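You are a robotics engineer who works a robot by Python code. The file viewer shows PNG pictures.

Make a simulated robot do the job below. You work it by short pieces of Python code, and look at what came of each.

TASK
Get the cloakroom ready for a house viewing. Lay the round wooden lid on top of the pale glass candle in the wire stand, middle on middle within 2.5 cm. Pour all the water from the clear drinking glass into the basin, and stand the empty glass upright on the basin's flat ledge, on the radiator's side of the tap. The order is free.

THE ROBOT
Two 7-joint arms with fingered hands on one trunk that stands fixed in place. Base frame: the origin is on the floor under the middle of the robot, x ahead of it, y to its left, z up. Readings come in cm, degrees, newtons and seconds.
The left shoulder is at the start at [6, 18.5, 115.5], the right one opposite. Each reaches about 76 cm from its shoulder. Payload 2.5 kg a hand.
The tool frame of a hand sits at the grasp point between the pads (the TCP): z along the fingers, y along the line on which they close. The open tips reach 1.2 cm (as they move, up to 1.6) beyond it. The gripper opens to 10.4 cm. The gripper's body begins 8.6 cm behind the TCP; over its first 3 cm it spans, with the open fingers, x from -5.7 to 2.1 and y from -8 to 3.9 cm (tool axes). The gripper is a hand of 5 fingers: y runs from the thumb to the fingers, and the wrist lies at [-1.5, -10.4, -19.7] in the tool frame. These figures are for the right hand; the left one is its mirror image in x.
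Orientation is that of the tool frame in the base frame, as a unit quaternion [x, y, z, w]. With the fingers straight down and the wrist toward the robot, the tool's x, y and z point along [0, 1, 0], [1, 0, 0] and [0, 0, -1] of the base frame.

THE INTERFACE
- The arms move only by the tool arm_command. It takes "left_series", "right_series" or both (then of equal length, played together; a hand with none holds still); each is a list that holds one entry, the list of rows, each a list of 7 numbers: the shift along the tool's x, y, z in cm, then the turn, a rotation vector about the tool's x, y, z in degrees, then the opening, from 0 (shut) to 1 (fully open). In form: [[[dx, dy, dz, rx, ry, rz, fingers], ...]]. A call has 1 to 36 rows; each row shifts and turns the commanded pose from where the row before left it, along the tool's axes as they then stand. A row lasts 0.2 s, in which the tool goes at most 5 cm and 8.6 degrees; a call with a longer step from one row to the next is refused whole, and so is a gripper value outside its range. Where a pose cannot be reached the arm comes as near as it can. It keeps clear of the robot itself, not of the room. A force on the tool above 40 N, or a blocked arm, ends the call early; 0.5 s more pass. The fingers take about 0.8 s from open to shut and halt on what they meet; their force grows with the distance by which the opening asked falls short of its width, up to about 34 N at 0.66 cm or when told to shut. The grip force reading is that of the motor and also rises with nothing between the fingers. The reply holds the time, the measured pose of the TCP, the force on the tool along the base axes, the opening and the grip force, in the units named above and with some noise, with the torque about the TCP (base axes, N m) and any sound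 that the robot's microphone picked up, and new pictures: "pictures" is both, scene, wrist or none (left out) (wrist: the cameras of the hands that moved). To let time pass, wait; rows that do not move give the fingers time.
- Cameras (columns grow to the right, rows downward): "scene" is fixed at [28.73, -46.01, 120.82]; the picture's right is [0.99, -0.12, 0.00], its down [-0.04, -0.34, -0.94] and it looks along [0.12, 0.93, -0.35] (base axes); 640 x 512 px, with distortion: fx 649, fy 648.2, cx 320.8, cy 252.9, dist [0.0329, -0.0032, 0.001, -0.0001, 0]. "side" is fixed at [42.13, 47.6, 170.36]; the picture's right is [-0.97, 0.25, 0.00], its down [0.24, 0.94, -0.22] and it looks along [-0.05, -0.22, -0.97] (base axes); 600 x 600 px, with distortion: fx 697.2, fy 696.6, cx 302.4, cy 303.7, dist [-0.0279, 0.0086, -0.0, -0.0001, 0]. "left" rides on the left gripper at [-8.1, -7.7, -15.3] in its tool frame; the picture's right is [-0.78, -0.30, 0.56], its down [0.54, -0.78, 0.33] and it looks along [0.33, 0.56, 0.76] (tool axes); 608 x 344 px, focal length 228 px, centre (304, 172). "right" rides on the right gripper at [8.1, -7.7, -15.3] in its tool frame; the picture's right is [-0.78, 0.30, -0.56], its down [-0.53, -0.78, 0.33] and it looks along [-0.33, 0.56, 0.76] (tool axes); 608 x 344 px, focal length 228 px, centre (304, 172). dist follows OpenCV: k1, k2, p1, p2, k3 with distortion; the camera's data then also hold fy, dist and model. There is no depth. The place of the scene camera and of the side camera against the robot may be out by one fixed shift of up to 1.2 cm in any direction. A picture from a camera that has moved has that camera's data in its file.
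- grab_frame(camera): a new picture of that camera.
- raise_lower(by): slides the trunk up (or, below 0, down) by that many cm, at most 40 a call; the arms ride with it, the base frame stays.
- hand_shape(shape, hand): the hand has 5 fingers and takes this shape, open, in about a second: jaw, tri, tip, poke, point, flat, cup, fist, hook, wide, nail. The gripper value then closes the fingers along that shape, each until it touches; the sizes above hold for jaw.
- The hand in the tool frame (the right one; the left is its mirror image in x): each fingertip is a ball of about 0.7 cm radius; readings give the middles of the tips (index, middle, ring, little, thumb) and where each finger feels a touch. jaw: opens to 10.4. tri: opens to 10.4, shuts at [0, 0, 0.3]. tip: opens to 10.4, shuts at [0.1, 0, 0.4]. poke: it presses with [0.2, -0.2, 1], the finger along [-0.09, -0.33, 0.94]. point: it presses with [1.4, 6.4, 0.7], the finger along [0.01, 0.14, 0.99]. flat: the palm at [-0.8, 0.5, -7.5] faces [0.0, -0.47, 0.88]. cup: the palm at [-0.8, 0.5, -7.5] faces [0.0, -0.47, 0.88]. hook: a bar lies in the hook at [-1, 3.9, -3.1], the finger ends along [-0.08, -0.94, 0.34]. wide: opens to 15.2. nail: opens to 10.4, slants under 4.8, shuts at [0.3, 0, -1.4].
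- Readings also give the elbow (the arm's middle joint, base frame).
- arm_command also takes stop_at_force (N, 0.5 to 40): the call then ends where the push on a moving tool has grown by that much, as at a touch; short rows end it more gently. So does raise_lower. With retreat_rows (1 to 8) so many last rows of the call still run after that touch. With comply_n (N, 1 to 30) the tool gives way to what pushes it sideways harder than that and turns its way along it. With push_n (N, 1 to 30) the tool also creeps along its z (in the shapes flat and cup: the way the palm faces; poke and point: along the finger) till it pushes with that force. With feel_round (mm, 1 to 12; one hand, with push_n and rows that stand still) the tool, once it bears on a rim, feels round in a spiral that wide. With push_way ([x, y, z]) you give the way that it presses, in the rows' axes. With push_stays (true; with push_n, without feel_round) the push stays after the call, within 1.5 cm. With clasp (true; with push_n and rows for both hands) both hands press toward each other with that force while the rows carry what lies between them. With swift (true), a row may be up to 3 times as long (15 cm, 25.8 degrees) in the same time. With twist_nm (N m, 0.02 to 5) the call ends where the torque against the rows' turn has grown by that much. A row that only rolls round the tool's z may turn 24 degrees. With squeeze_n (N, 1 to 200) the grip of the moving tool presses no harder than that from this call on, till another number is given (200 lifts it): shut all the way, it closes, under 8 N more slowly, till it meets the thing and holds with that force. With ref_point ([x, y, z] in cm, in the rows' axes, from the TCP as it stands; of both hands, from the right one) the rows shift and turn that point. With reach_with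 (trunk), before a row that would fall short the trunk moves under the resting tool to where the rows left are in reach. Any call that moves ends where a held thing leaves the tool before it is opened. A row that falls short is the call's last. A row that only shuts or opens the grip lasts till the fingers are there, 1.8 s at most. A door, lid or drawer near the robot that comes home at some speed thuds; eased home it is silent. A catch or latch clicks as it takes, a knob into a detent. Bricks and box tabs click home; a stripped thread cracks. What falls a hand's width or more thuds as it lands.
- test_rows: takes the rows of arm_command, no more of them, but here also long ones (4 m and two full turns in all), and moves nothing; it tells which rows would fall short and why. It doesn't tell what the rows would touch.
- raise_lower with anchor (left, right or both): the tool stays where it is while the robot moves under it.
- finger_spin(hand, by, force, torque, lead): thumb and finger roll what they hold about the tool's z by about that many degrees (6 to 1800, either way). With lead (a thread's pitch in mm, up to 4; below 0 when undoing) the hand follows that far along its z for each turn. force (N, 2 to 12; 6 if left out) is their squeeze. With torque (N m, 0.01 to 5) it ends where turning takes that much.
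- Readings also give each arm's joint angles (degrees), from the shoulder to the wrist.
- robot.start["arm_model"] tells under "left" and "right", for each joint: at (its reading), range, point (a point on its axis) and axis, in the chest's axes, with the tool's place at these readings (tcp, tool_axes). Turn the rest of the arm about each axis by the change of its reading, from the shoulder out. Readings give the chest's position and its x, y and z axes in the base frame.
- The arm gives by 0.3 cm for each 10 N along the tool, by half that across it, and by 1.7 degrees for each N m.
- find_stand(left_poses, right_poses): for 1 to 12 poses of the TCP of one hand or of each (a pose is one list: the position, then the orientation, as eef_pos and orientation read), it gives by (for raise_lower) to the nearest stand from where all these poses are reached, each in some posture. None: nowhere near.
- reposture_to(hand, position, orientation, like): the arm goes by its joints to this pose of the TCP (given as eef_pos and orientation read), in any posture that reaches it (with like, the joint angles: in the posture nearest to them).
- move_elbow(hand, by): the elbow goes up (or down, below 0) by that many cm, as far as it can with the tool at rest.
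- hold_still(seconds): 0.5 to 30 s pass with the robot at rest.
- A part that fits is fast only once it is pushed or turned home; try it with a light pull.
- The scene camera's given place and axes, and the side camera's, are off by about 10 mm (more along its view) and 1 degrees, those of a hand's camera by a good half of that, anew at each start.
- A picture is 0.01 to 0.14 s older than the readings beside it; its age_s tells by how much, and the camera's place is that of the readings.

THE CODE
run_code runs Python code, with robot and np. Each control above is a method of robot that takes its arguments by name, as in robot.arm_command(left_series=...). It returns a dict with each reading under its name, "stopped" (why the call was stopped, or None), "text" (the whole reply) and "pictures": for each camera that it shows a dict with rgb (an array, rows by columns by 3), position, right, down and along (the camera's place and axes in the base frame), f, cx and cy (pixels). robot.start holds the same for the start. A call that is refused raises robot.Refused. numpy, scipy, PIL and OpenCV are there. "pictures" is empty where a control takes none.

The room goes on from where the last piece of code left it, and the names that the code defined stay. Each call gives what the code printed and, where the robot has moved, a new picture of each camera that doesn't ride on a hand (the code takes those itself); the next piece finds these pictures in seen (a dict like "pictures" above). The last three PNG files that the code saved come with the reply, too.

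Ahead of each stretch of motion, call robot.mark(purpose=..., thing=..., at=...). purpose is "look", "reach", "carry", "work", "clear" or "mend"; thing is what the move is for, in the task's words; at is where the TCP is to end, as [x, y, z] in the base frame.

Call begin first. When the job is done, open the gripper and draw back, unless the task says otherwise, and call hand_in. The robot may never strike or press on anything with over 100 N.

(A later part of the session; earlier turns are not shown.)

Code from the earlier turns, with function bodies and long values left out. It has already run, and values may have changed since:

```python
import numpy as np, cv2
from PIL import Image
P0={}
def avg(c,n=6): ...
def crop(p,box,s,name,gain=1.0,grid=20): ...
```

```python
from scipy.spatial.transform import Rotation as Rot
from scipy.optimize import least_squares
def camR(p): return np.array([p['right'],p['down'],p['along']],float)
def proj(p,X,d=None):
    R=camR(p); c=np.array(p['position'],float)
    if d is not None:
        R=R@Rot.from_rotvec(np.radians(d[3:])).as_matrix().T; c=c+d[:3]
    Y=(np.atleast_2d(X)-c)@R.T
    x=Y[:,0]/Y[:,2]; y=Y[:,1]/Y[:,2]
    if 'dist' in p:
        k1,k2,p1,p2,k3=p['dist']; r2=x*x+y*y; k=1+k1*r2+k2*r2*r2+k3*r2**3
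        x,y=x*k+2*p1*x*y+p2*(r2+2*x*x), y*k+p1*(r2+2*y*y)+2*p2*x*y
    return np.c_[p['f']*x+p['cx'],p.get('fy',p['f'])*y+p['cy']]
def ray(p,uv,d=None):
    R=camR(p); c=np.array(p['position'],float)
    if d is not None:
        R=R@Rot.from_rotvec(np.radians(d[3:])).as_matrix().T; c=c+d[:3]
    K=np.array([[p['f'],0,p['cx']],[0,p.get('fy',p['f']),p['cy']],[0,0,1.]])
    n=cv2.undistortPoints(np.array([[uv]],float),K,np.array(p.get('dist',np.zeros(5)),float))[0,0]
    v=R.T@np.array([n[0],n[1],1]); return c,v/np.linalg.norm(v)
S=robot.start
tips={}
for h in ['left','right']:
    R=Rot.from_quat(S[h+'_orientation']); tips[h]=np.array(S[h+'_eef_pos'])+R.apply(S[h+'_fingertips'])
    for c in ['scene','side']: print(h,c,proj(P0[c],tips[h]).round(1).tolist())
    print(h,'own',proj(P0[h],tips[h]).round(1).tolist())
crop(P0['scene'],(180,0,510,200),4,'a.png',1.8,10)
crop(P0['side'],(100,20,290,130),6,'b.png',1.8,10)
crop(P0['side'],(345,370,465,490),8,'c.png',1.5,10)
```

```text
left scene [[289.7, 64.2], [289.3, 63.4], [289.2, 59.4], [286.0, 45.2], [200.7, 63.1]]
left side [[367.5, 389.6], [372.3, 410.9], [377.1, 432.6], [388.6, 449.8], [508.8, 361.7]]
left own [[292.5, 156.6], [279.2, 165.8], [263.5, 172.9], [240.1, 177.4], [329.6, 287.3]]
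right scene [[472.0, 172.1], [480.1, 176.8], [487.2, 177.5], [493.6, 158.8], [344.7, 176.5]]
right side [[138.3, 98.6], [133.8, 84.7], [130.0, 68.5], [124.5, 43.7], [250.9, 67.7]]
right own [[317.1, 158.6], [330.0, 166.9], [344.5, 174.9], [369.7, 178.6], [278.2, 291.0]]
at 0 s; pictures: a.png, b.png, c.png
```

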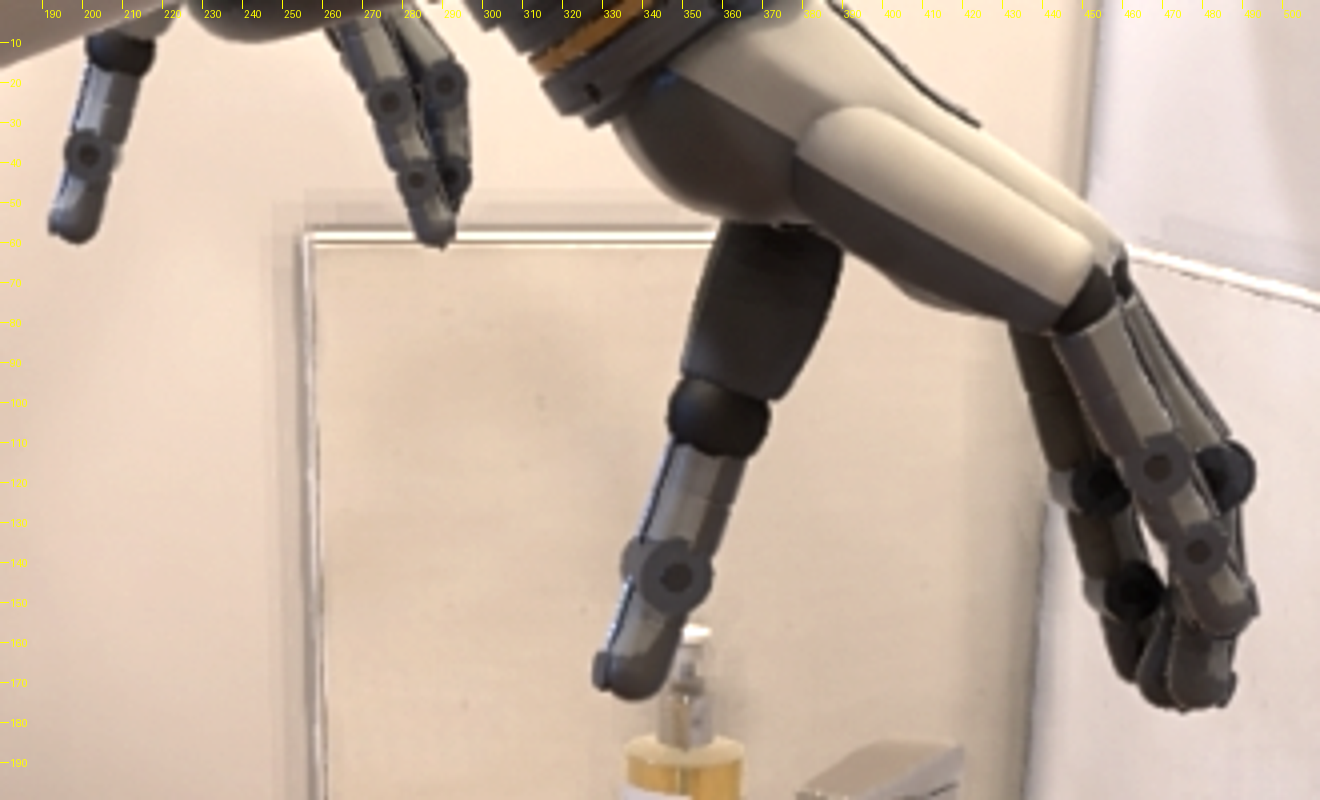

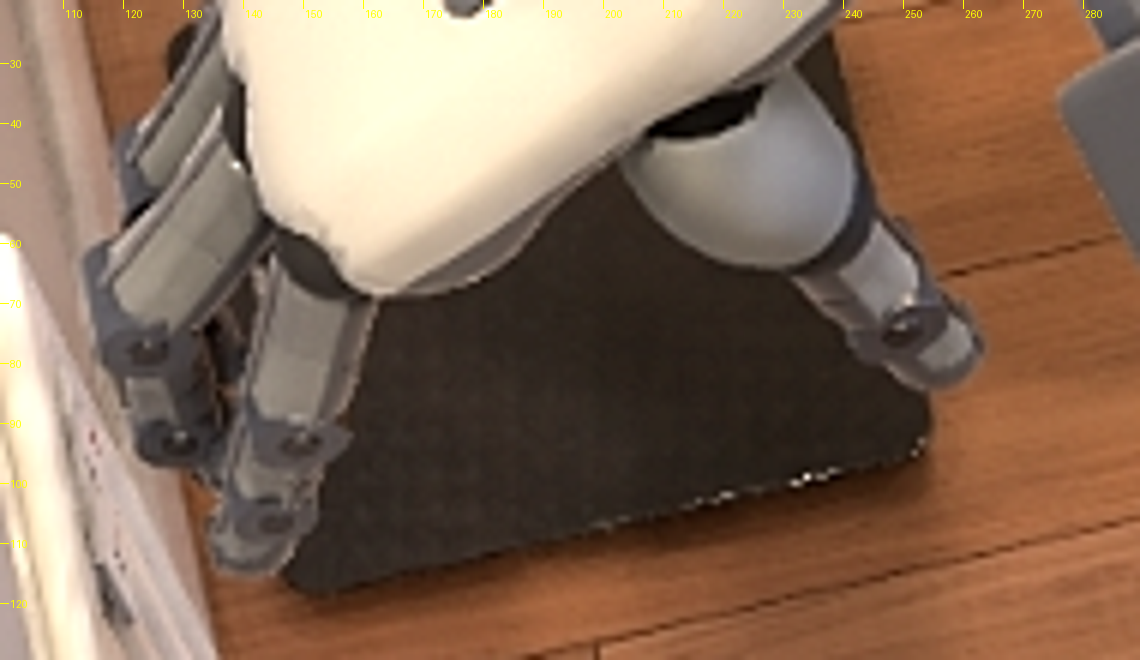

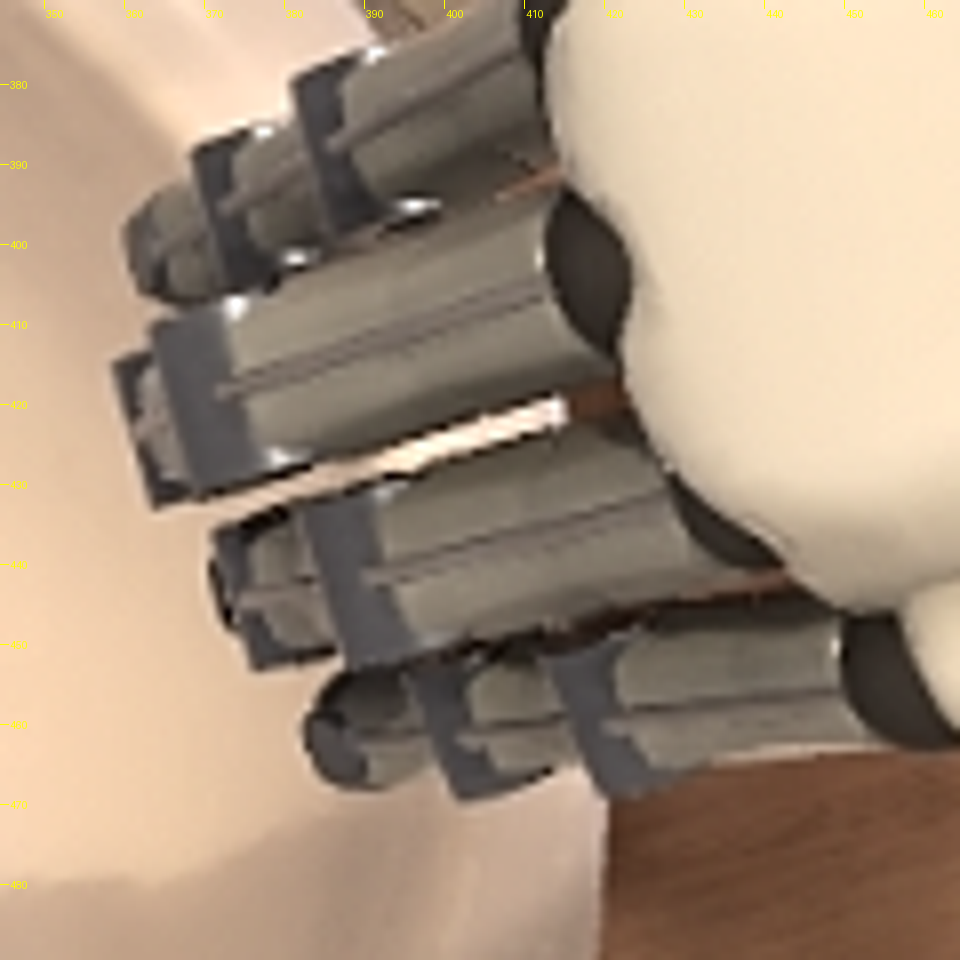

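```python
def crop(p,box,s,name,gain=1.0,grid=20,pts=None,lines=None):
    from PIL import ImageDraw
    a=np.clip(p['rgb'].astype(float)*gain,0,255).astype(np.uint8)
    im=Image.fromarray(a).crop(box)
    im=im.resize((im.width*s,im.height*s),Image.BICUBIC)
    d=ImageDraw.Draw(im)
    if grid:
        for x in range((box[0]//grid+1)*grid,box[2],grid):
            X=(x-box[0]+.5)*s; d.line([X,0,X,8],fill=(255,255,0)); d.text((X+2,8),str(x),fill=(255,255,0))
        for y in range((box[1]//grid+1)*grid,box[3],grid):
            Y=(y-box[1]+.5)*s; d.line([0,Y,8,Y],fill=(255,255,0)); d.text((10,Y-5),str(y),fill=(255,255,0))
    if pts is not None:
        for u,v in pts:
            X=(u-box[0]+.5)*s;Y=(v-box[1]+.5)*s; d.ellipse([X-2,Y-2,X+2,Y+2],fill=(0,255,0))
    if lines is not None:
        for L in lines:
            d.line([((u-box[0]+.5)*s,(v-box[1]+.5)*s) for u,v in L],fill=(0,255,255),width=1)
    im.save(name)
crop(P0['left'],(200,110,370,330),5,'a.png',1.8,10,proj(P0['left'],tips['left']))
crop(P0['right'],(240,110,410,330),5,'b.png',1.8,10,proj(P0['right'],tips['right']))
```

```text
at 0 s; pictures: a.png, b.png
```

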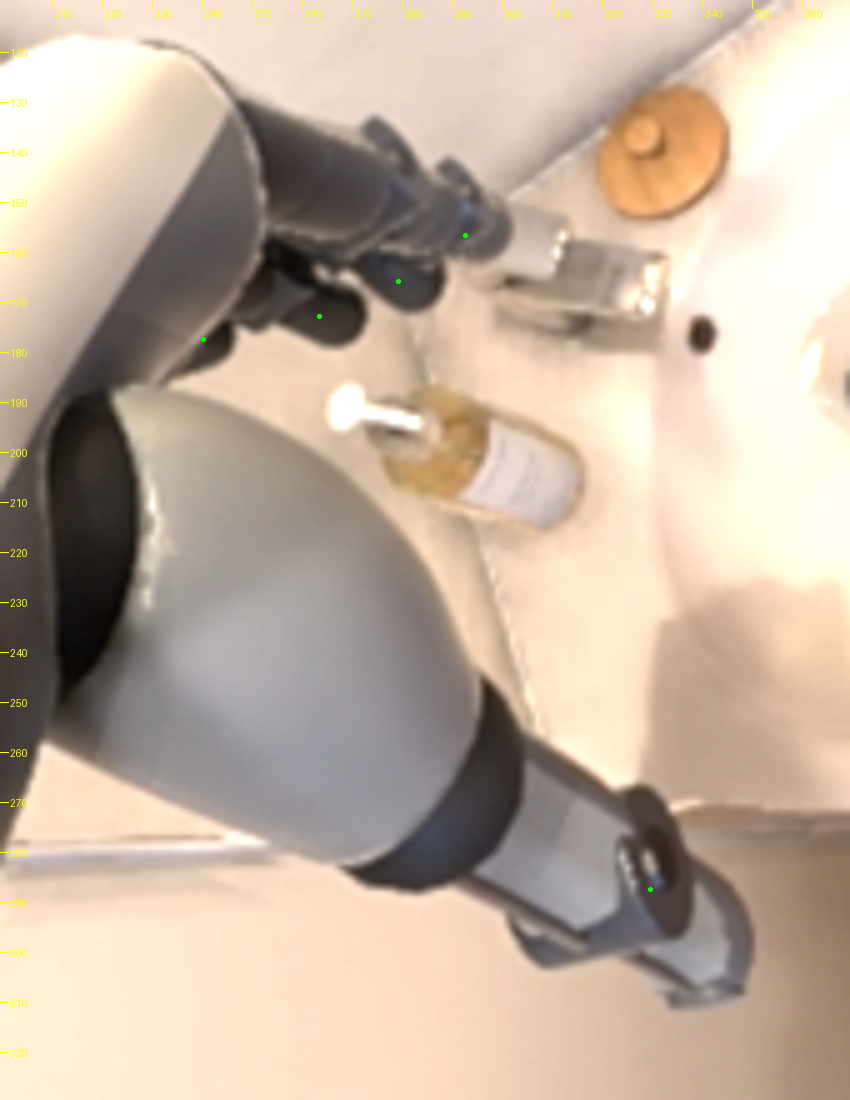

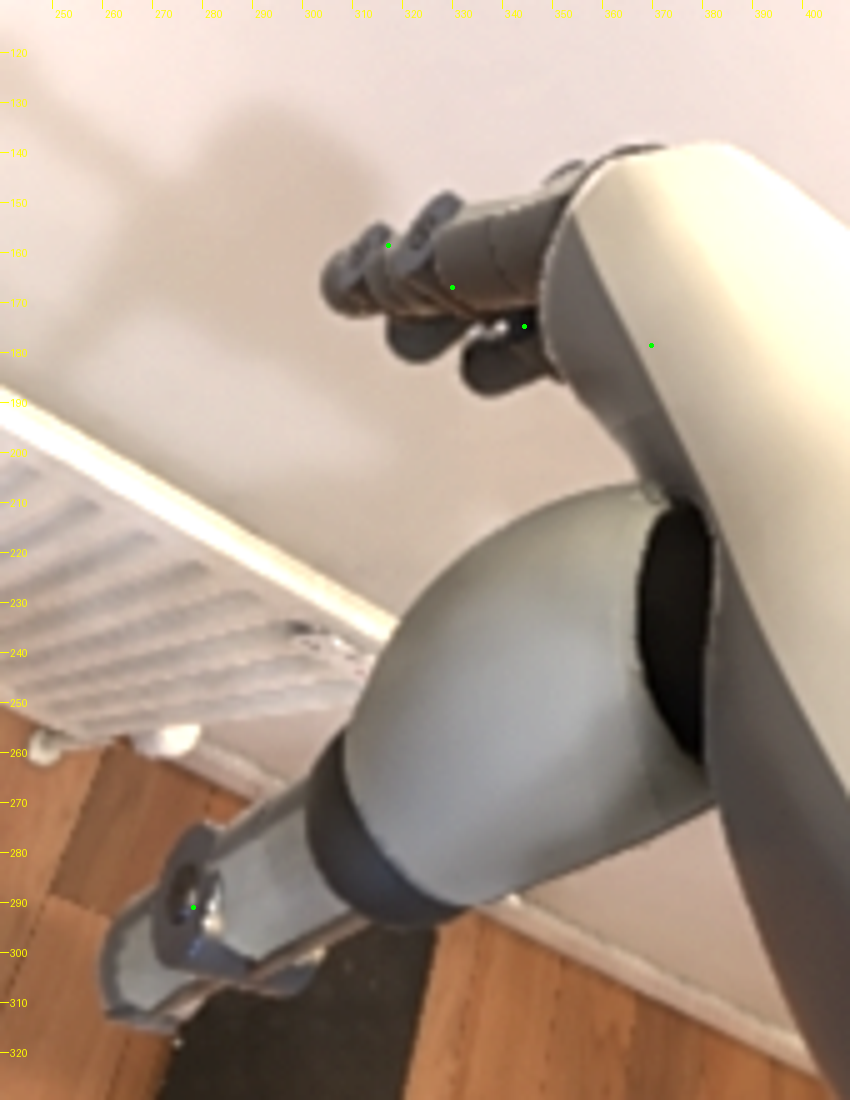

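```python
obs={
'knob':{'scene':(442.6,250.2),'side':(154.1,500.3),'left':(328.3,136.3),'right':(46.3,27)},
'lid':{'scene':(442.2,261.3),'side':(157.5,500.1),'left':(332,139.7),'right':(48.5,36.3)},
'ovf':{'scene':(381.9,273.75),'left':(339.8,176.3)},
'rim':{'scene':(346.5,280.75),'side':(277.5,428.3)},
'water':{'scene':(345.7,308.5),'side':(278.7,430.9),'left':(383.7,186.2)},
'drain':{'side':(279.9,432.9),'left':(389.2,190.8),'right':(5.3,156.7)},
'ledgeend':{'scene':(496.75,299.1),'side':(107.1,393.5),'left':(372.8,97),'right':(157,85.5)},
'hR':{'scene':(202.8,354.2),'side':(415.5,344.5),'left':(480.6,267.4)},
'hL':{'scene':(124.8,358.2),'side':(488.9,326.5),'left':(530.9,335.9)},
'wick':{'scene':(200.2,436),'side':(408.5,356.5)},
'crim':{'scene':(200.05,430.3),'left':(484.7,272.5)},
'radtop':{'scene':(462,375),'right':(159.5,141.5)},
}
known=[('scene',tips['left'][4],(198.7,55)),('scene',tips['left'][0],(288.3,56.3)),('scene',tips['right'][4],(337.7,166.5)),('scene',tips['right'][2],(479.5,169)),('scene',tips['right'][3],(485,150.8)),
('side',tips['right'][4],(255.3,77.8)),('side',tips['right'][0],(142,108.7)),('side',tips['left'][0],(367.6,400.1)),('side',tips['left'][3],(389.5,461.6)),
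('left',tips['left'][0],(295.1,155.1)),('left',tips['left'][1],(281.9,165.7)),('left',tips['left'][2],(266.5,172.5)),('left',tips['left'][4],(339.5,299.5)),
('right',tips['right'][0],(309.9,166.5)),('right',tips['right'][1],(322.9,175.9)),('right',tips['right'][2],(337.9,182.7)),('right',tips['right'][4],(269.9,305.1))]
cams=['scene','side','left','right']
def tri(rs):
    A=np.zeros((3,3));b=np.zeros(3)
    for c,v in rs:
        M=np.eye(3)-np.outer(v,v);A+=M;b+=M@c
    return np.linalg.solve(A,b)
names=list(obs)
X0=np.array([tri([ray(P0[c],uv) for c,uv in obs[n].items()]) for n in names])
def res(x,show=False):
    D={c:x[6*i:6*i+6] for i,c in enumerate(cams)}; X=x[24:].reshape(-1,3); r=[]
    for n,Xn in zip(names,X):
        for c,uv in obs[n].items():
            e=proj(P0[c],Xn,D[c])[0]-uv; r+=list(e/(0.7 if n!='radtop' else 2))
            if show: print(n,c,e.round(1))
    for c,Xn,uv in known:
        e=proj(P0[c],Xn,D[c])[0]-uv; r+=list(e/(1.5 if c in('scene','side') else 3))
        if show: print('tip',c,e.round(1))
    for c in cams:
        s=(1.0,1.0) if c in('scene','side') else (0.6,0.6)
        r+=list(D[c][:3]/s[0])+list(D[c][3:]/s[1])
    return np.array(r)
sol=least_squares(res,np.r_[np.zeros(24),X0.ravel()],loss='soft_l1')
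res(sol.x,True)
D={c:sol.x[6*i:6*i+6] for i,c in enumerate(cams)}
for c in cams: print(c,D[c].round(2))
PT=dict(zip(names,sol.x[24:].reshape(-1,3)))
for n,x in zip(names,X0): print(n,x.round(1),PT[n].round(2))
```

```text
knob scene [0.3 0.4]
knob side [-0.2 -0.3]
knob left [0.1 0. ]
knob right [-0.5 -0.2]
lid scene [-0.4 -0. ]
lid side [-0.1 -0. ]
lid left [-0.5  0.1]
lid right [0.2 0.1]
ovf scene [ 0.1 -0.1]
ovf left [0.1 0.2]
rim scene [-0.3  0. ]
rim side [-0.2  0. ]
water scene [-0.1 -0.1]
water side [-0.1  0.1]
water left [0.2 0.1]
drain side [-0.  -0.2]
drain left [-0.4  0.3]
drain right [0.1 0. ]
ledgeend scene [ 0.1 -0.2]
ledgeend side [0.2 0.3]
ledgeend left [ 0.4 -0. ]
ledgeend right [0.3 0.1]
hR scene [0.2 0. ]
hR side [0.5 0.3]
hR left [ 0.3 -0.5]
hL scene [ 0.1 -0. ]
hL side [-0.3 -0.1]
hL left [-0.   0.4]
wick scene [0.2 0. ]
wick side [ 0.2 -0.1]
crim scene [-0.4  0. ]
crim left [-0.2 -0.5]
radtop scene [ 1.1 -0.4]
radtop right [-1.   1.6]
tip scene [ 0.2 -0.6]
tip scene [-0.8 -0. ]
tip scene [0.4 0.5]
tip scene [-0.4  0.2]
tip scene [ 0.2 -0.3]
tip side [-1.2  0.2]
tip side [-0.  -0.4]
tip side [1.2 0.4]
tip side [ 0.1 -0.4]
tip left [1.5 1.2]
tip left [0.6 0.3]
tip left [-0.5  0.7]
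tip left [-2.1 -2.7]
tip right [0.9 1.3]
tip right [ 0.9 -0.1]
tip right [0.3 0.9]
tip right [-0.4 -3.4]
scene [ 0.69 -0.8  -0.29 -0.45 -0.43  0.33]
side [-0.14 -0.39  0.24 -0.43 -0.02  0.31]
left [ 0.8   0.55 -0.54  0.09  0.06  0.36]
right [ 0.64 -0.09  0.83  0.41 -0.18  0.25]
knob [59.7 46.4 85.1] [60.21 46.52 84.78]
lid [59.7 46.5 83.2] [60.2  46.62 82.93]
ovf [50.2 48.6 81.5] [51.27 49.64 79.9 ]
rim [43.9 42.8 83.1] [44.05 41.68 82.32]
water [43.6 42.  78.6] [44.07 41.77 77.69]
drain [44.1 42.  71.2] [44.05 41.79 73.51]
ledgeend [63.1 32.4 83.1] [63.86 32.4  82.7 ]
hR [22.5 35.2 76.1] [22.84 34.71 74.99]
hL [12.1 35.1 76.3] [12.26 34.67 75.05]
wick [21.6 35.9 62.4] [21.78 34.48 61.6 ]
crim [21.1 33.8 65. ] [21.73 34.32 62.72]
radtop [56.8 27.  75.4] [58.3  27.91 73.6 ]
at 0 s; pictures: none, as the robot has not moved
```

```python
def onz(c,uv,z,p=None,d=None):
    o,v=ray(p or P0[c],uv,D[c] if d is None else d); return o+v*(z-o[2])/v[2]
def ony(c,uv,y,p=None):
    o,v=ray(p or P0[c],uv,D[c]); return o+v*(y-o[1])/v[1]
def onx(c,uv,x,p=None):
    o,v=ray(p or P0[c],uv,D[c]); return o+v*(x-o[0])/v[0]
def circ(c,r,n=60):
    t=np.linspace(0,2*np.pi,n); return np.c_[c[0]+r*np.cos(t),c[1]+r*np.sin(t),np.full(n,c[2])]
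for n,cam,w in [('lid','side',62),('lid','scene',48.4),('knob','scene',13.8),('knob','side',17.5),('knob','scene',8),('rim','side',64),('rim','scene',52.7),('water','scene',46),('crim','scene',50.6),('hR','scene',18.3)]:
    p=P0[cam]; dep=(PT[n]-p['position']-D[cam][:3])@p['along']; print(n,cam,round(w*dep/p['f'],2))
# ortho view
def ortho(cam,z,x0,x1,y0,y1,s=20,p=None):
    xs=np.arange(x0,x1,1/s);ys=np.arange(y1,y0,-1/s); XX,YY=np.meshgrid(xs,ys)
    uv=proj(p or P0[cam],np.c_[XX.ravel(),YY.ravel(),np.full(XX.size,z)],D[cam]).astype(np.float32)
    im=cv2.remap((p or P0[cam])['rgb'],uv[:,0].reshape(XX.shape),uv[:,1].reshape(XX.shape),cv2.INTER_CUBIC)
    im=np.clip(im*1.3,0,255).astype(np.uint8).copy()
    for x in range(int(np.ceil(x0/5))*5,x1,5):
        cv2.line(im,(int((x-x0)*s),0),(int((x-x0)*s),im.shape[0]),(0,160,255),1); cv2.putText(im,str(x),(int((x-x0)*s)+2,12),0,0.45,(255,255,0))
    for y in range(int(np.ceil(y0/5))*5,y1,5):
        cv2.line(im,(0,int((y1-y)*s)),(im.shape[1],int((y1-y)*s)),(0,160,255),1); cv2.putText(im,str(y),(2,int((y1-y)*s)-2),0,0.45,(255,255,0))
    return im
Image.fromarray(ortho('side',82.2,22,70,20,68,22)).save('a.png')
Image.fromarray(ortho('scene',82.2,22,70,20,68,22)).save('b.png')
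Image.fromarray(ortho('left',82.2,22,70,20,68,22)).save('c.png')
```

```text
lid side 7.52
lid scene 7.72
knob scene 2.19
knob side 2.08
knob scene 1.27
rim side 8.0
rim scene 7.9
water scene 7.02
crim scene 7.38
hR scene 2.56
at 0 s; pictures: a.png, b.png, c.png
```

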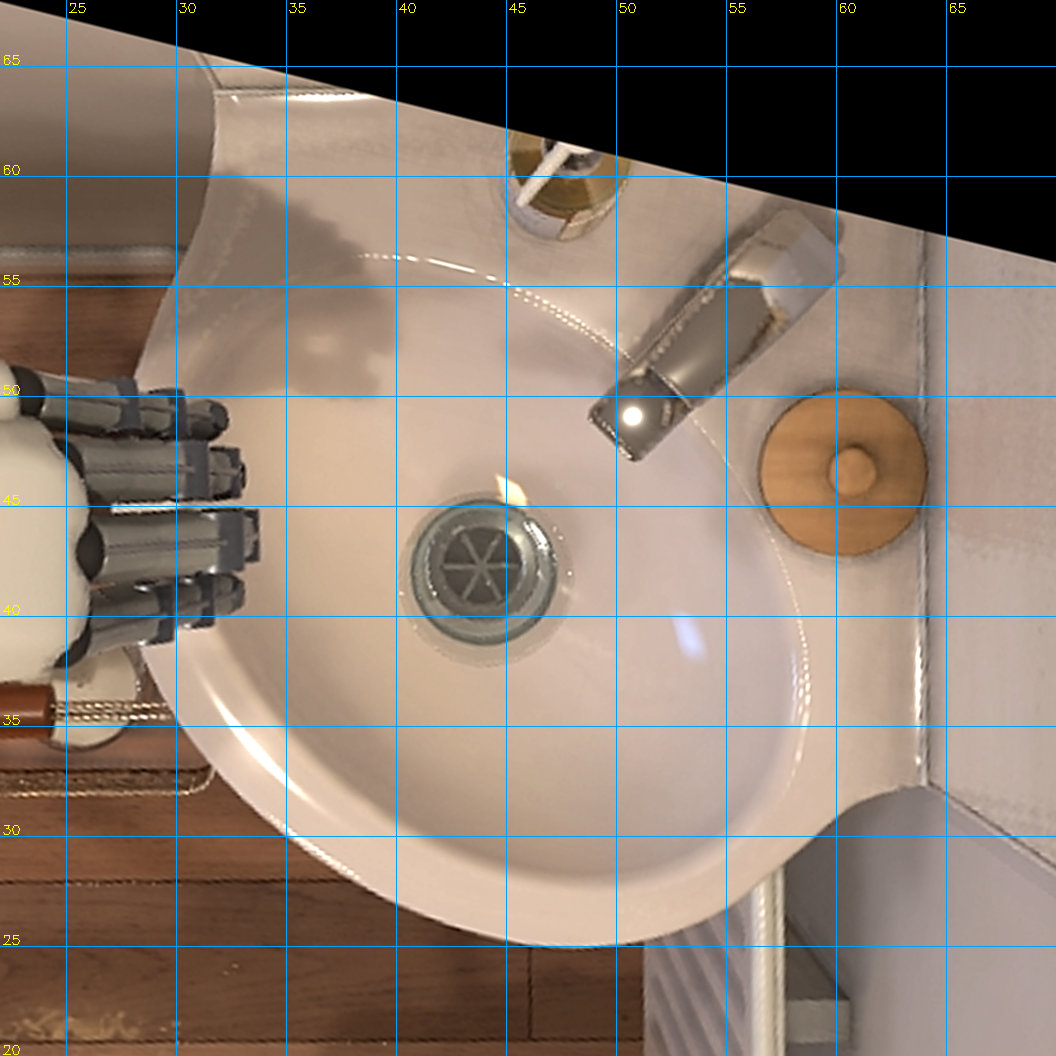

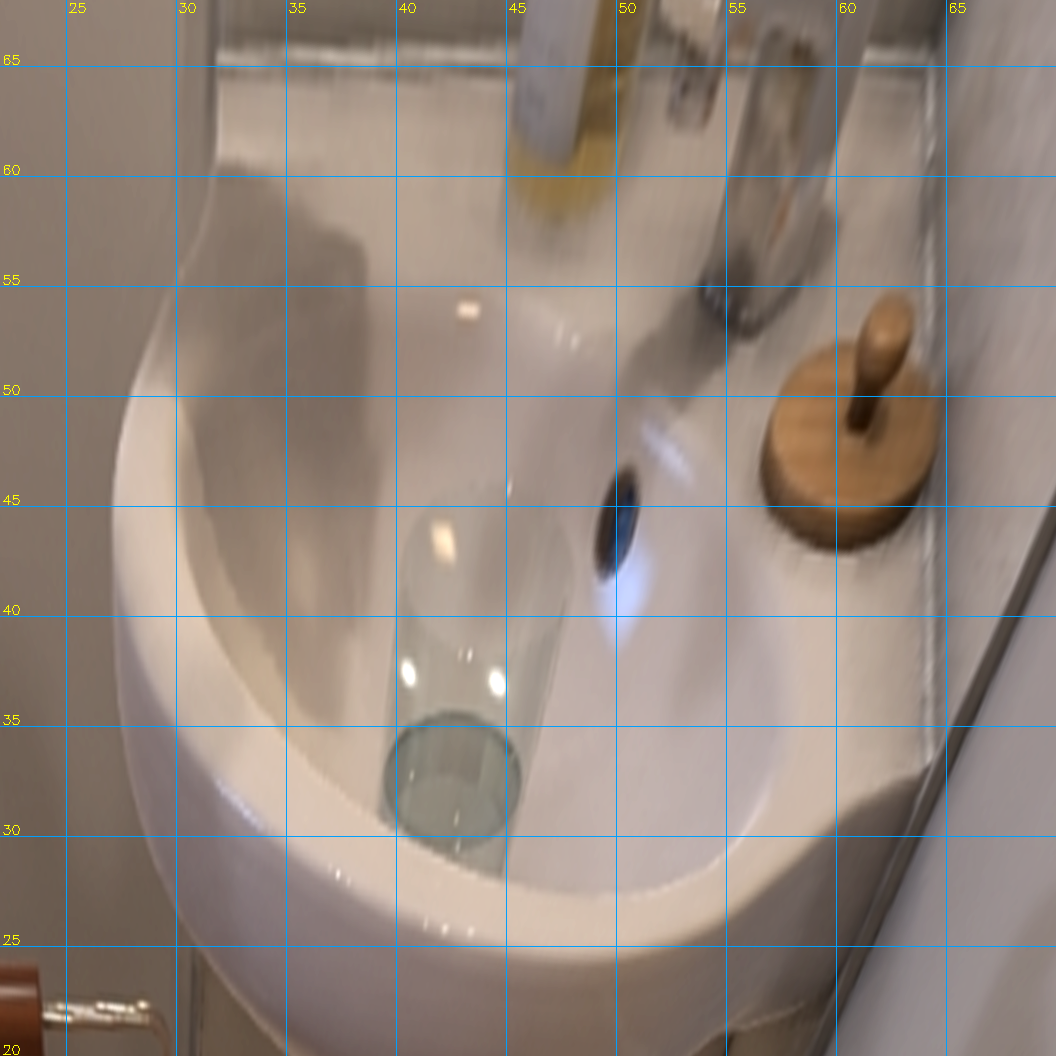

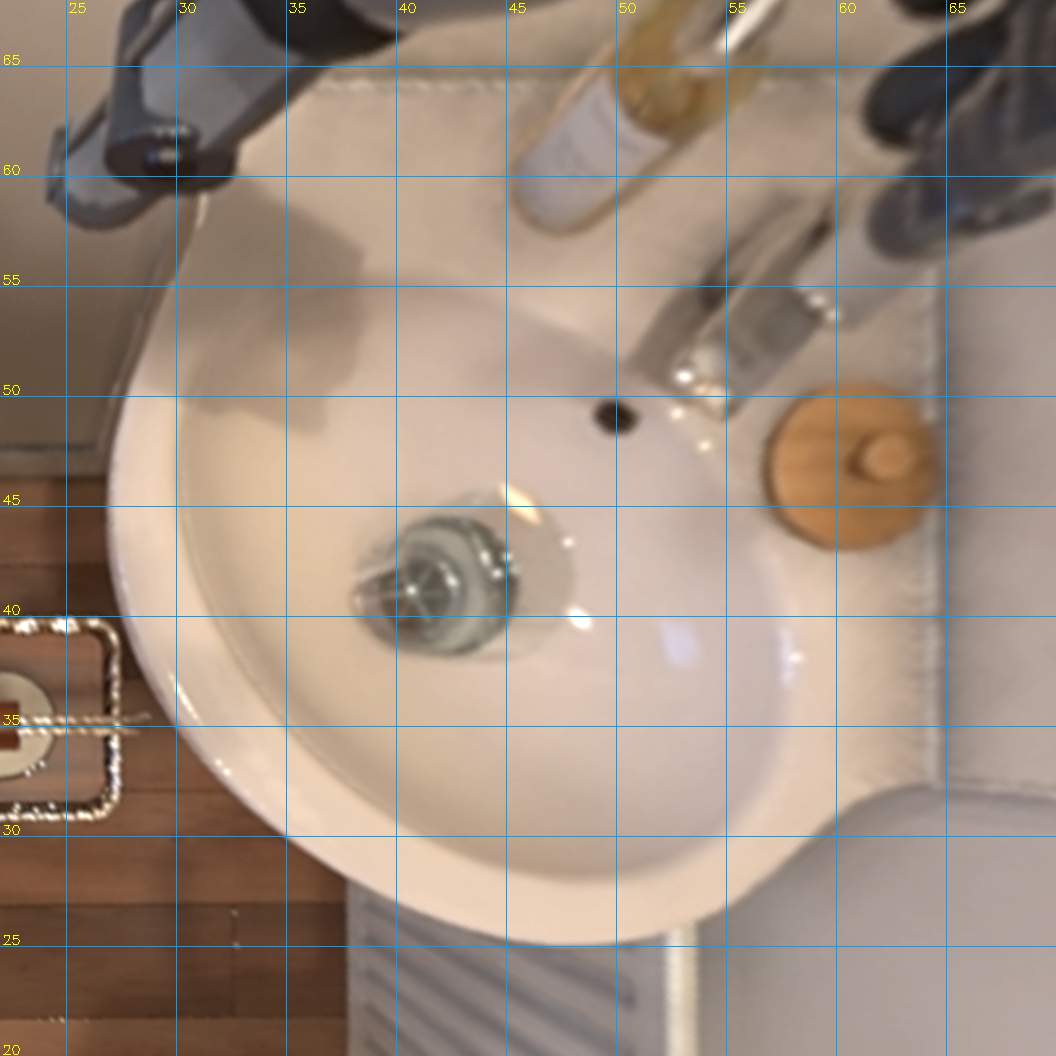

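```python
camR_=P0['right']['position']+D['right'][:3]; camL_=P0['left']['position']+D['left'][:3]
crop(P0['side'],(100,0,350,130),5,'a.png',1.6,10,proj(P0['side'],[camR_,P0['right']['position']],D['side']))
crop(P0['side'],(440,0,600,480),2,'b.png',1.6,20,proj(P0['side'],[camL_,P0['left']['position']],D['side']))
print(proj(P0['scene'],[camR_,camL_],D['scene']))
RR=Rot.from_quat(S['right_orientation']); pR=np.array(S['right_eef_pos'])
def tl(X): return RR.inv().apply(X-pR).round(1)
# right hand outline in the scene picture, on assumed tool-x planes
for n,X,Y,tx in [('little MCP',1085,300,-4.2),('little PIP',1158,466,-4.3),('little DIP',1198,550,-4.3),('mid PIP',1225,475,-1.1),('idx PIP',1100,485,0.7),('idx DIP',1132,592,0.6),('knuckle top',1125,250,-1.1),('back',960,125,-1.5),('back2',830,10,-1.5),('thumb IP',677,578,0),('thumb MP',718,415,0),('thenar top L',722,225,0),('thenar top R',840,250,0),('heel',720,220,-4),('heel2',620,140,-3),('palm',950,305,-4),('cuff low',590,125,-1.5)]:
    uv=(180+X/4-.5,Y/4-.5); print(n,tl(ony('scene',uv,pR[1]+tx)))
for n,X,Y,z in [('idx MCP',305,262,115.5),('idx PIP',305,440,111.3),('thumb MP',835,235,113),('thenar',745,180,116),('edge1',380,295,116),('edge2',620,150,119),('edge3',835,10,123)]:
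    uv=(100+X/6-.5,20+Y/6-.5); print(n,tl(onz('side',uv,z)))
# tap
def t2(a,b): 
    return tri([ray(P0[c],uv,D[c]) for c,uv in (a,b)]).round(1)
sc=lambda X,Y:('scene',(360+X/8-.5,175+Y/8-.5)); sd=lambda X,Y:('side',(100+X/5-.5,380+Y/5-.5))
print('spout R',t2(sc(172,400),sd(672,522)),'spout L',t2(sc(55,378),sd(777,590)))
print('lever R',t2(sc(262,205),sd(592,650)),'lever L',t2(sc(152,187),sd(690,712)))
print('lever back R',t2(sc(487,92),sd(362,995)))
print('base',onz('scene',sc(385,628)[1],82.2),onz('scene',sc(250,600)[1],82.2),onz('scene',sc(457,580)[1],82.2))
s2=lambda X,Y:(60+X/6-.5,330+Y/6-.5)
for n,X,Y in [('wire R top',1155,150),('wire R mid',1162,700),('wire L top',105,205),('candle bottom',850,850)]: print(n,ony('scene',s2(X,Y),34.6).round(1))
l2=lambda X,Y:('left',(420+X/7-.5,210+Y/7-.5))
print('basket front R',t2(('scene',s2(1100,793)),l2(505,180)),'back R',t2(('scene',s2(1100,480)),l2(122,330)))
print('reed',t2(('scene',s2(438,240)),l2(895,762)),t2(('scene',s2(528,215)),l2(572,757)))
print('tile top',onx('scene',(529,79),64.1),ony('scene',(257,58),64.3))
print('soap top',t2(('scene',(353,157)),('left',(268.7,190.7))))
```

```text
[[316.26168317 -29.82873231]
 [176.28903428 -79.90884565]]
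little MCP [-4.2  2.3 -7.9]
little PIP [-4.3  4.  -4.7]
little DIP [-4.3  5.  -3. ]
mid PIP [-1.1  6.7 -4. ]
idx PIP [ 0.7  4.5 -3.5]
idx DIP [ 0.6  5.4 -1.1]
knuckle top [-1.1  4.  -8.7]
back [ -1.5   0.3 -11.1]
back2 [ -1.5  -2.5 -13.2]
thumb IP [-0.  -5.  -1.7]
thumb MP [-0.  -4.2 -5.2]
thenar top L [ 0.  -4.3 -9.1]
thenar top R [ 0.  -1.7 -8.6]
heel [-4.  -5.  -9.4]
heel2 [ -3.   -6.8 -10.8]
palm [-4.  -0.4 -7.8]
cuff low [ -1.5  -7.2 -11.1]
idx MCP [ 1.2  3.3 -7.7]
idx PIP [ 1.5  4.2 -3.5]
thumb MP [ 1.1 -4.6 -5.2]
thenar [ 1.8 -3.4 -8.2]
edge1 [ 2.4  2.2 -8.2]
edge2 [  2.9  -1.7 -11.2]
edge3 [  4.4  -4.8 -15.2]
spout R [50.1 47.  89.3] spout L [48.2 49.  89.1]
lever R [52.2 49.2 92.5] lever L [50.4 51.  92.4]
lever back R [58.2 54.9 93.2]
base [56.18356506 52.68277074 82.2       ] [53.72735037 54.6125503  82.2       ] [58.43923573 55.40931775 82.2       ]
wire R top [29.6 34.6 74.6]
wire R mid [29.4 34.6 59.1]
wire L top [ 5.9 34.6 74.6]
candle bottom [21.6 34.6 55.3]
basket front R [27.8 28.5 61.2] back R [28.  41.2 61.2]
reed [13.8 31.3 75.2] [14.9 36.7 72.6]
tile top [ 64.1         31.0543597  112.61319828] [ 32.13689192  64.3        112.77949063]
soap top [47.6 59.8 97.1]
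at 0 s; pictures: a.png, b.png
```

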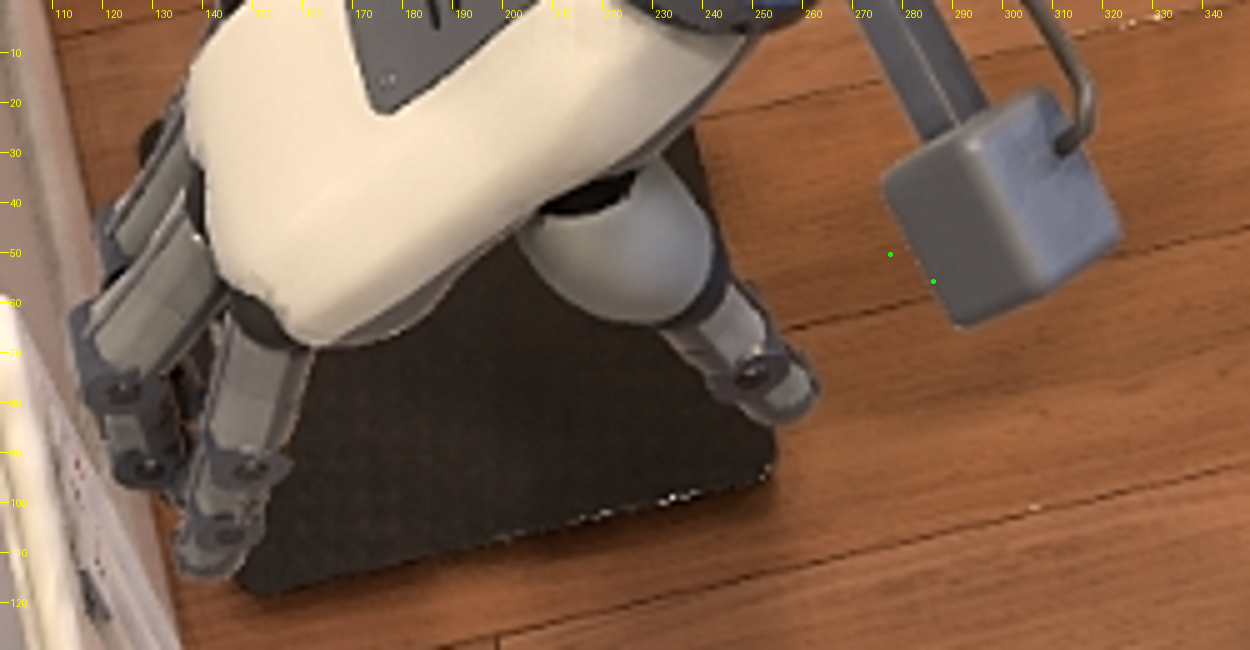

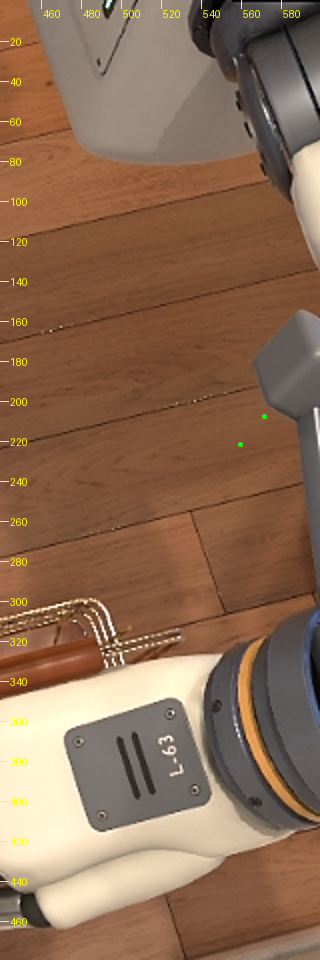

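```python
from matplotlib.path import Path as MP
```

```text
Traceback (most recent call last):
  File "code10", line 2, in <module>
    from matplotlib.path import Path as MP
ModuleNotFoundError: No module named 'matplotlib'
at 0 s; pictures: none, as the robot has not moved
```

```python
def segd(P,a,b):
    a=np.array(a,float);b=np.array(b,float);t=np.clip((P-a)@(b-a)/((b-a)@(b-a)),0,1);return np.linalg.norm(P-a-t[:,None]*(b-a),axis=1)
def polysd(P,poly):
    poly=np.array(poly,float);A=poly;B=np.roll(poly,-1,0);E=B-A
    W=P[:,None,:]-A[None];t=np.clip((W*E).sum(2)/(E*E).sum(1),0,1);d=np.linalg.norm(W-t[...,None]*E,axis=2).min(1)
    c=((A[None,:,1]>P[:,None,1])!=(B[None,:,1]>P[:,None,1]))&(P[:,None,0]<A[None,:,0]+(P[:,None,1]-A[None,:,1])*E[None,:,0]/np.where(E[:,1]==0,1e-9,E[:,1])[None])
    return np.where(c.sum(1)%2==1,-d,d)
def ext(d2,z,z0,z1):
    dz=np.maximum(z0-z,z-z1);return np.minimum(np.maximum(d2,dz),0)+np.hypot(np.maximum(d2,0),np.maximum(dz,0))
OUT=[(31.8,64.3),(31.6,59.5),(30,55),(28,50),(26.9,45),(27.4,40),(29.8,35),(34.8,30),(40,27),(45,25.3),(49,24.9),(52,25.3),(55,26.7),(59,30),(61.5,31.8),(64.1,32.4),(64.1,64.3)]
INN=[(30.2,47),(30.8,41),(34.5,34.5),(40,30),(45,28.2),(49,27.8),(53,28.7),(56.5,31.5),(58.3,36),(58,41),(56.5,45.3),(53,49.8),(50,52.6),(45,55.2),(39,56.3),(34,55),(31.2,51.5)]
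ZL=82.2
def env(P):
    d={}
    d['wall']=np.minimum(64.1-P[:,0],64.3-P[:,1])
    o=polysd(P[:,:2],OUT);i=-polysd(P[:,:2],INN)
    # bowl: conservative cone 40 deg, 8.5 deep
    h=P[:,2]-ZL; s,c=np.sin(np.radians(42)),np.cos(np.radians(42))
    bowl=np.where(-i*c+h*s>0,np.hypot(i,h)*np.sign(h+1e-9),i*s+h*c); bowl=np.minimum(bowl,h+8.5)
    d['basin']=np.where(i>0,bowl,ext(o,P[:,2],70,ZL))
    d['tap']=np.minimum.reduce([ext(polysd(P[:,:2],[(56.1,52.6),(58.7,55.3),(56.3,57.6),(53.7,54.9)]),P[:,2],82,93.8),
        ext(polysd(P[:,:2],[(50.2,46.9),(56.1,52.6),(53.7,54.9),(48.1,49.1)]),P[:,2],87.3,90),
        ext(polysd(P[:,:2],[(52.3,49.1),(58.4,54.9),(56.3,57.2),(50.3,51.1)]),P[:,2],91.8,93.8)])
    d['soap']=ext(np.hypot(P[:,0]-47.6,P[:,1]-59.7)-2.6,P[:,2],82,97.5)
    d['handle']=np.minimum.reduce([ext(np.hypot(P[:,1]-34.7,P[:,2]-75)-1.3,P[:,0],12.2,22.9),segd(P,(6,34.7,75),(29.5,34.7,75))-.5,segd(P,(29.5,34.7,75),(29.5,34.7,0))-.5,segd(P,(5.9,34.7,75),(5.9,34.7,0))-.5])
    d['basket']=np.minimum.reduce([segd(P,(6,28.5,61.2),(29.4,28.5,61.2)),segd(P,(6,41.2,61.2),(29.4,41.2,61.2)),segd(P,(29.4,28.5,61.2),(29.4,41.2,61.2)),segd(P,(6,28.5,61.2),(6,41.2,61.2))])-.3
    d['reeds']=np.minimum.reduce([segd(P,(11.7,35,58),(13.8,31.3,75.2)),segd(P,(11.5,34.5,58),(15.2,36.8,74.5)),segd(P,(12,34.5,58),(9,33,75))])-.3
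    d['rad']=ext(polysd(P[:,:2],[(57.5,28.5),(64,28.5),(64,-20),(57.5,-20)]),P[:,2],10,74)
    return d
def caps(L,step=0.8):
    P=[];r=[];n=[]
    for nm,a,b,r0,r1 in L:
        a=np.array(a,float);b=np.array(b,float);k=max(2,int(np.linalg.norm(b-a)/step)+1)
        for t in np.linspace(0,1,k): P.append(a+t*(b-a));r.append(r0+t*(r1-r0));n.append(nm)
    return np.array(P),np.array(r),np.array(n)
def body():
    L=[]
    for x,xw in [(-1.0,-0.3),(1.1,1.0),(2.8,2.0),(4.5,3.2)]:
        L.append(('palm',(x,2.6,-7.9),(xw,-4.3,-12),1.35,2.4))
    L+=[('cuff',(1.5,-6.2,-14.1),(1.5,-10.4,-19.7),3.6,4.0),('cam',(-8.7,-8.65,-16.6),(-8.5,-8.4,-16.2),2.0,2.0),('arm',(-8.7,-8.65,-16.6),(0,-7.5,-15.5),0.9,0.9),('thenar',(-0.5,-3,-9.5),(-0.3,-3.5,-7.5),1.9,1.7)]
    return L
def hand_tip(w):
    h=w/2+0.7
    L=body()+[('idx',(-1,2.7,-7.8),(-0.8,4.2,-3.5),1.0,0.95),('idx',(-0.8,4.2,-3.5),(-0.4,max(3.0,h),-0.8),.95,.85),('idxtip',(-0.4,max(3.0,h),-0.8),(-0.1,h,0.4),.85,.7),
      ('th',(-0.3,-3.5,-7.5),(0,-3.6,-4.8),1.6,1.1),('th',(0,-3.6,-4.8),(0,-h-1,-1.4),1.1,.9),('thtip',(0,-h-1,-1.4),(0,-h,0.3),.9,.7)]
    for x,z in [(1.1,-2.2),(2.8,-2.7),(4.3,-4.0)]:
        L+=[('curl',(x,2.7,-7.9),(x,1.5,z),1,.9),('curl',(x,1.5,z),(x,-1.5,z-1),.9,.8)]
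    return caps(L)
def Rg(yaw,th,ph=0):
    # closing axis horizontal (tool y to the left of 'forward'); th tilts the fingers forward; ph lowers the wrist
    R0=Rot.from_matrix(np.array([[-1,0,0],[0,1,0],[0,0,-1.]]).T)
    return Rot.from_euler('z',yaw,degrees=True)*Rot.from_euler('x',ph,degrees=True)*Rot.from_euler('y',-th,degrees=True)*R0
def clear(H,p,R,skip=()):
    P,r,n=H;W=p+R.apply(P);d=env(W);o={}
    for k,v in d.items():
        v=v-r
        if k in skip: continue
        j=v.argmin();o[k]=(round(v[j],1),n[j])
    return o
def short(o,m=4): return ' '.join(f'{k}:{v[0]}({v[1]})' for k,v in o.items() if v[0]<m)
print(Rg(0,40).as_matrix().round(2))
LID=np.array([60.2,46.6,83.9]);CAN=np.array([21.75,34.5,62.7+1.7])
pin=np.array([-0.1,0,0.35])
for th in [30,35,40,45]:
    for yaw in [20,25,30,35,40,45]:
        R=Rg(yaw,th);print('pick',th,yaw,short(clear(hand_tip(4),LID-R.apply(pin),R)))
    for yaw in [55,65,75,85]:
        R=Rg(yaw,th);print('   place',th,yaw,short(clear(hand_tip(2),CAN-R.apply(pin),R)))
```

```text
[[-0.77  0.    0.64]
 [ 0.    1.    0.  ]
 [-0.64  0.   -0.77]]
pick 30 20 wall:-0.1(cam) basin:1.0(idxtip) tap:0.1(palm)
pick 30 25 wall:-0.8(cam) basin:1.0(idxtip) tap:0.7(palm)
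pick 30 30 wall:-1.5(cam) basin:1.0(idxtip) tap:1.3(palm)
pick 30 35 wall:-2.2(cam) basin:1.0(idxtip) tap:1.9(idx)
pick 30 40 wall:-2.9(cam) basin:1.0(idxtip) tap:1.9(idx)
pick 30 45 wall:-3.5(cam) basin:1.0(idxtip) tap:2.0(idx)
   place 30 55 basin:3.6(cam) handle:0.6(palm) reeds:1.5(palm)
   place 30 65 basin:2.2(cam) handle:1.0(palm) basket:3.7(curl) reeds:2.4(idx)
   place 30 75 basin:0.8(cam) handle:1.4(palm) basket:3.6(curl) reeds:2.6(idx)
   place 30 85 basin:-0.4(cam) handle:1.7(palm) basket:3.6(curl) reeds:3.1(idx)
pick 35 20 wall:1.5(cam) basin:1.0(idxtip) tap:-0.0(palm)
pick 35 25 wall:0.7(cam) basin:1.0(idxtip) tap:0.6(palm)
pick 35 30 wall:-0.1(cam) basin:1.0(idxtip) tap:1.3(palm)
pick 35 35 wall:-0.9(cam) basin:1.0(idxtip) tap:1.8(idx)
pick 35 40 wall:-1.6(cam) basin:1.0(idxtip) tap:1.9(idx)
pick 35 45 wall:-2.3(cam) basin:1.0(idxtip) tap:2.0(idx)
   place 35 55 handle:1.2(palm) basket:3.4(curl) reeds:1.6(palm)
   place 35 65 basin:3.7(cam) handle:1.6(palm) basket:3.2(curl) reeds:2.4(idx)
   place 35 75 basin:2.1(cam) handle:2.1(palm) basket:3.1(curl) reeds:2.7(idx)
   place 35 85 basin:0.7(cam) handle:2.5(palm) basket:3.0(curl) reeds:3.3(idx)
pick 40 20 wall:2.4(thtip) basin:1.0(idxtip) tap:-0.2(palm)
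pick 40 25 wall:2.1(cam) basin:1.0(idxtip) tap:0.6(palm)
pick 40 30 wall:1.3(cam) basin:1.0(idxtip) tap:1.3(palm)
pick 40 35 wall:0.5(cam) basin:1.0(idxtip) tap:1.8(idx)
pick 40 40 wall:-0.4(cam) basin:1.0(idxtip) tap:1.9(idx)
pick 40 45 wall:-1.2(cam) basin:1.0(idxtip) tap:2.0(idx)
   place 40 55 handle:1.8(palm) basket:2.9(curl) reeds:1.6(palm)
   place 40 65 handle:2.3(palm) basket:2.6(curl) reeds:2.4(idx)
   place 40 75 basin:3.5(cam) handle:2.8(palm) basket:2.5(curl) reeds:2.8(idx)
   place 40 85 basin:1.9(cam) handle:3.2(palm) basket:2.5(curl) reeds:3.2(idx)
pick 45 20 wall:2.4(thtip) basin:0.9(curl) tap:0.0(palm)
pick 45 25 wall:2.2(thtip) basin:0.9(curl) tap:0.7(palm)
pick 45 30 wall:1.9(thtip) basin:0.9(curl) tap:1.4(palm)
pick 45 35 wall:1.7(thtip) basin:1.0(curl) tap:1.7(idx)
pick 45 40 wall:0.9(cam) basin:1.0(idxtip) tap:1.9(idx)
pick 45 45 wall:-0.0(cam) basin:1.0(idxtip) tap:2.1(idx)
   place 45 55 handle:2.4(palm) basket:2.4(curl) reeds:1.6(palm)
   place 45 65 handle:3.0(palm) basket:2.1(curl) reeds:2.4(idx)
   place 45 75 handle:3.5(palm) basket:2.0(curl) reeds:2.9(idx)
   place 45 85 basin:3.0(cam) basket:2.0(curl) reeds:3.2(idx)
at 0 s; pictures: none, as the robot has not moved
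```

```python
AM=robot.start['arm_model']
def fk(q,h='left',cz=115.45):
    m=AM[h];R=np.eye(3);t=np.zeros(3);pts=[]
    for i in range(7):
        p=np.array(m['point'][i]);a=np.array(m['axis'][i]);a=a/np.linalg.norm(a)
        pts.append(R@p+t)
        Ri=cv2.Rodrigues(a*np.radians(q[i]-m['at'][i]))[0]
        t=t+R@(p-Ri@p);R=R@Ri
    off=np.array([0,0,cz])
    return R@np.array(m['tcp'])+t+off,R@np.array(m['tool_axes']).T,np.array(pts)+off
LO,HI=np.array(AM['left']['range']).T
def ik(p,R,q0,cz=115.45,w=0.02,h='left'):
    Rm=R.as_matrix()
    def f(q):
        P,M,_=fk(q,h,cz);return np.r_[P-p,cv2.Rodrigues(M@Rm.T)[0].ravel()*30,w*(q-q0)*0.1]
    s=least_squares(f,np.clip(q0,LO+1,HI-1),bounds=(LO+.5,HI-.5));return s.x,np.linalg.norm(s.fun[:6])
q0=np.array(S['left_joint angles'])
def pose(p,R): return list(map(float,p))+list(map(float,R.as_quat()))
Rp=Rg(29,40);pp=LID-Rp.apply(pin);Rc=Rg(70,40);pc=CAN-Rc.apply(pin)
print(robot.find_stand(left_poses=[pose(pp,Rp),pose(pc,Rc)])['text'])
rng=np.random.default_rng(0)
def sols(p,R,cz,n=25):
    out=[]
    for i in range(n):
        q,e=ik(p,R,rng.uniform(LO,HI),cz,0.002)
        if e<0.1: out.append((q.round(),fk(q,'left',cz)[2][3].round()))
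    out.sort(key=lambda a:a[1][2]);return out
for nm,p,R in [('pick',pp,Rp),('place',pc,Rc)]:
    for cz in [115.45,105]:
        print(nm,cz,'near start',ik(p,R,q0,cz)[0].round(),ik(p,R,q0,cz)[1].round(2))
        for q,e in sols(p,R,cz,12): print('   ',q,e)
```

```text
by: -10.0
pick 115.45 near start [ 51.  17.  -9.  38. -33. -74. 133.] 0.01
    [ 51.  12.   8.  38. 132.  70. -52.] [ 28.  24. 100.]
    [ 53.  23. -27.  38. -17. -76. 139.] [ 27.  28. 102.]
    [ 56.   1.  44.  38. -82. -59. 122.] [ 29.  20. 102.]
    [ 59.  29. -56.  38.   6. -77. 148.] [ 27.  30. 104.]
    [  69.   -5.   86.   38. -127.  -45.  127.] [ 31.  18. 106.]
    [  64.   32.  -73.   38. -160.   76.  -27.] [ 28.  31. 106.]
    [ 80.  -2. 122.  38.   6.  39. -37.] [ 32.  19. 110.]
    [  79.   30. -120.   38.   55.  -68.  164.] [ 30.  31. 110.]
pick 105 near start [ 54.  20.  -8.  55. -30. -88. 119.] 0.0
    [ 57.   3.  27.  55. 117.  75. -73.] [30. 21. 92.]
    [ 59.   0.  32.  55. -69. -73. 106.] [30. 20. 92.]
    [ 62.  -4.  44.  55. -79. -67. 104.] [31. 18. 94.]
    [ 73. -11.  71.  55.  75.  54. -76.] [32. 15. 98.]
    [  88.   41. -104.   55.   45.  -84.  156.] [ 28.  35. 104.]
    [ 88. -12. 103.  55.  38.  41. -64.] [ 33.  15. 104.]
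    [  94.   -9.  117.   55. -162.  -38.  125.] [ 33.  16. 106.]
    [ 97.  -8. 124.  55.   8.  37. -50.] [ 33.  16. 107.]
    [103.  -3. 140.  55. 163. -38. 143.] [ 33.  18. 109.]
    [103.  -2. 141.  55. 161. -38. 144.] [ 33.  19. 110.]
place 115.45 near start [-11. -10.  10.  84. -56. -94. 171.] 0.01
    [ -9. -16.  18.  84. -64. -88. 168.] [ 4. 12. 89.]
    [ -9. -16.  17.  84. -63. -89. 168.] [ 4. 12. 89.]
    [-11. -11.  11.  84. -57. -93. 171.] [ 3. 14. 89.]
    [ -8.  16. -21.  84. 159. 111.  13.] [ 4. 25. 89.]
    [  18.   38.  -72.   84. -151.  109.   48.] [13. 34. 94.]
    [  15.   37.  -67.   84. -155.  110.   46.] [12. 33. 94.]
    [  21.   39.  -77.   84. -148.  107.   51.] [14. 34. 95.]
    [  59.   28. -139.   84. -107.   80.   71.] [ 26.  30. 102.]
place 105 near start [ -16.   -4.    1.  111.  -54. -114.  158.] 0.0
    [ -14.  -17.   11.  111.  -66. -102.  150.] [ 2. 11. 79.]
    [-15.  -8.   4. 111. 122. 111. -25.] [ 1. 15. 79.]
    [-16.  -5.   2. 111. 125. 113. -23.] [ 1. 16. 79.]
    [-16.  -5.   1. 111. 125. 114. -23.] [ 1. 16. 79.]
    [  47.   52. -101.  111. -124.  113.   67.] [19. 39. 92.]
at 0 s; pictures: scene, side
```

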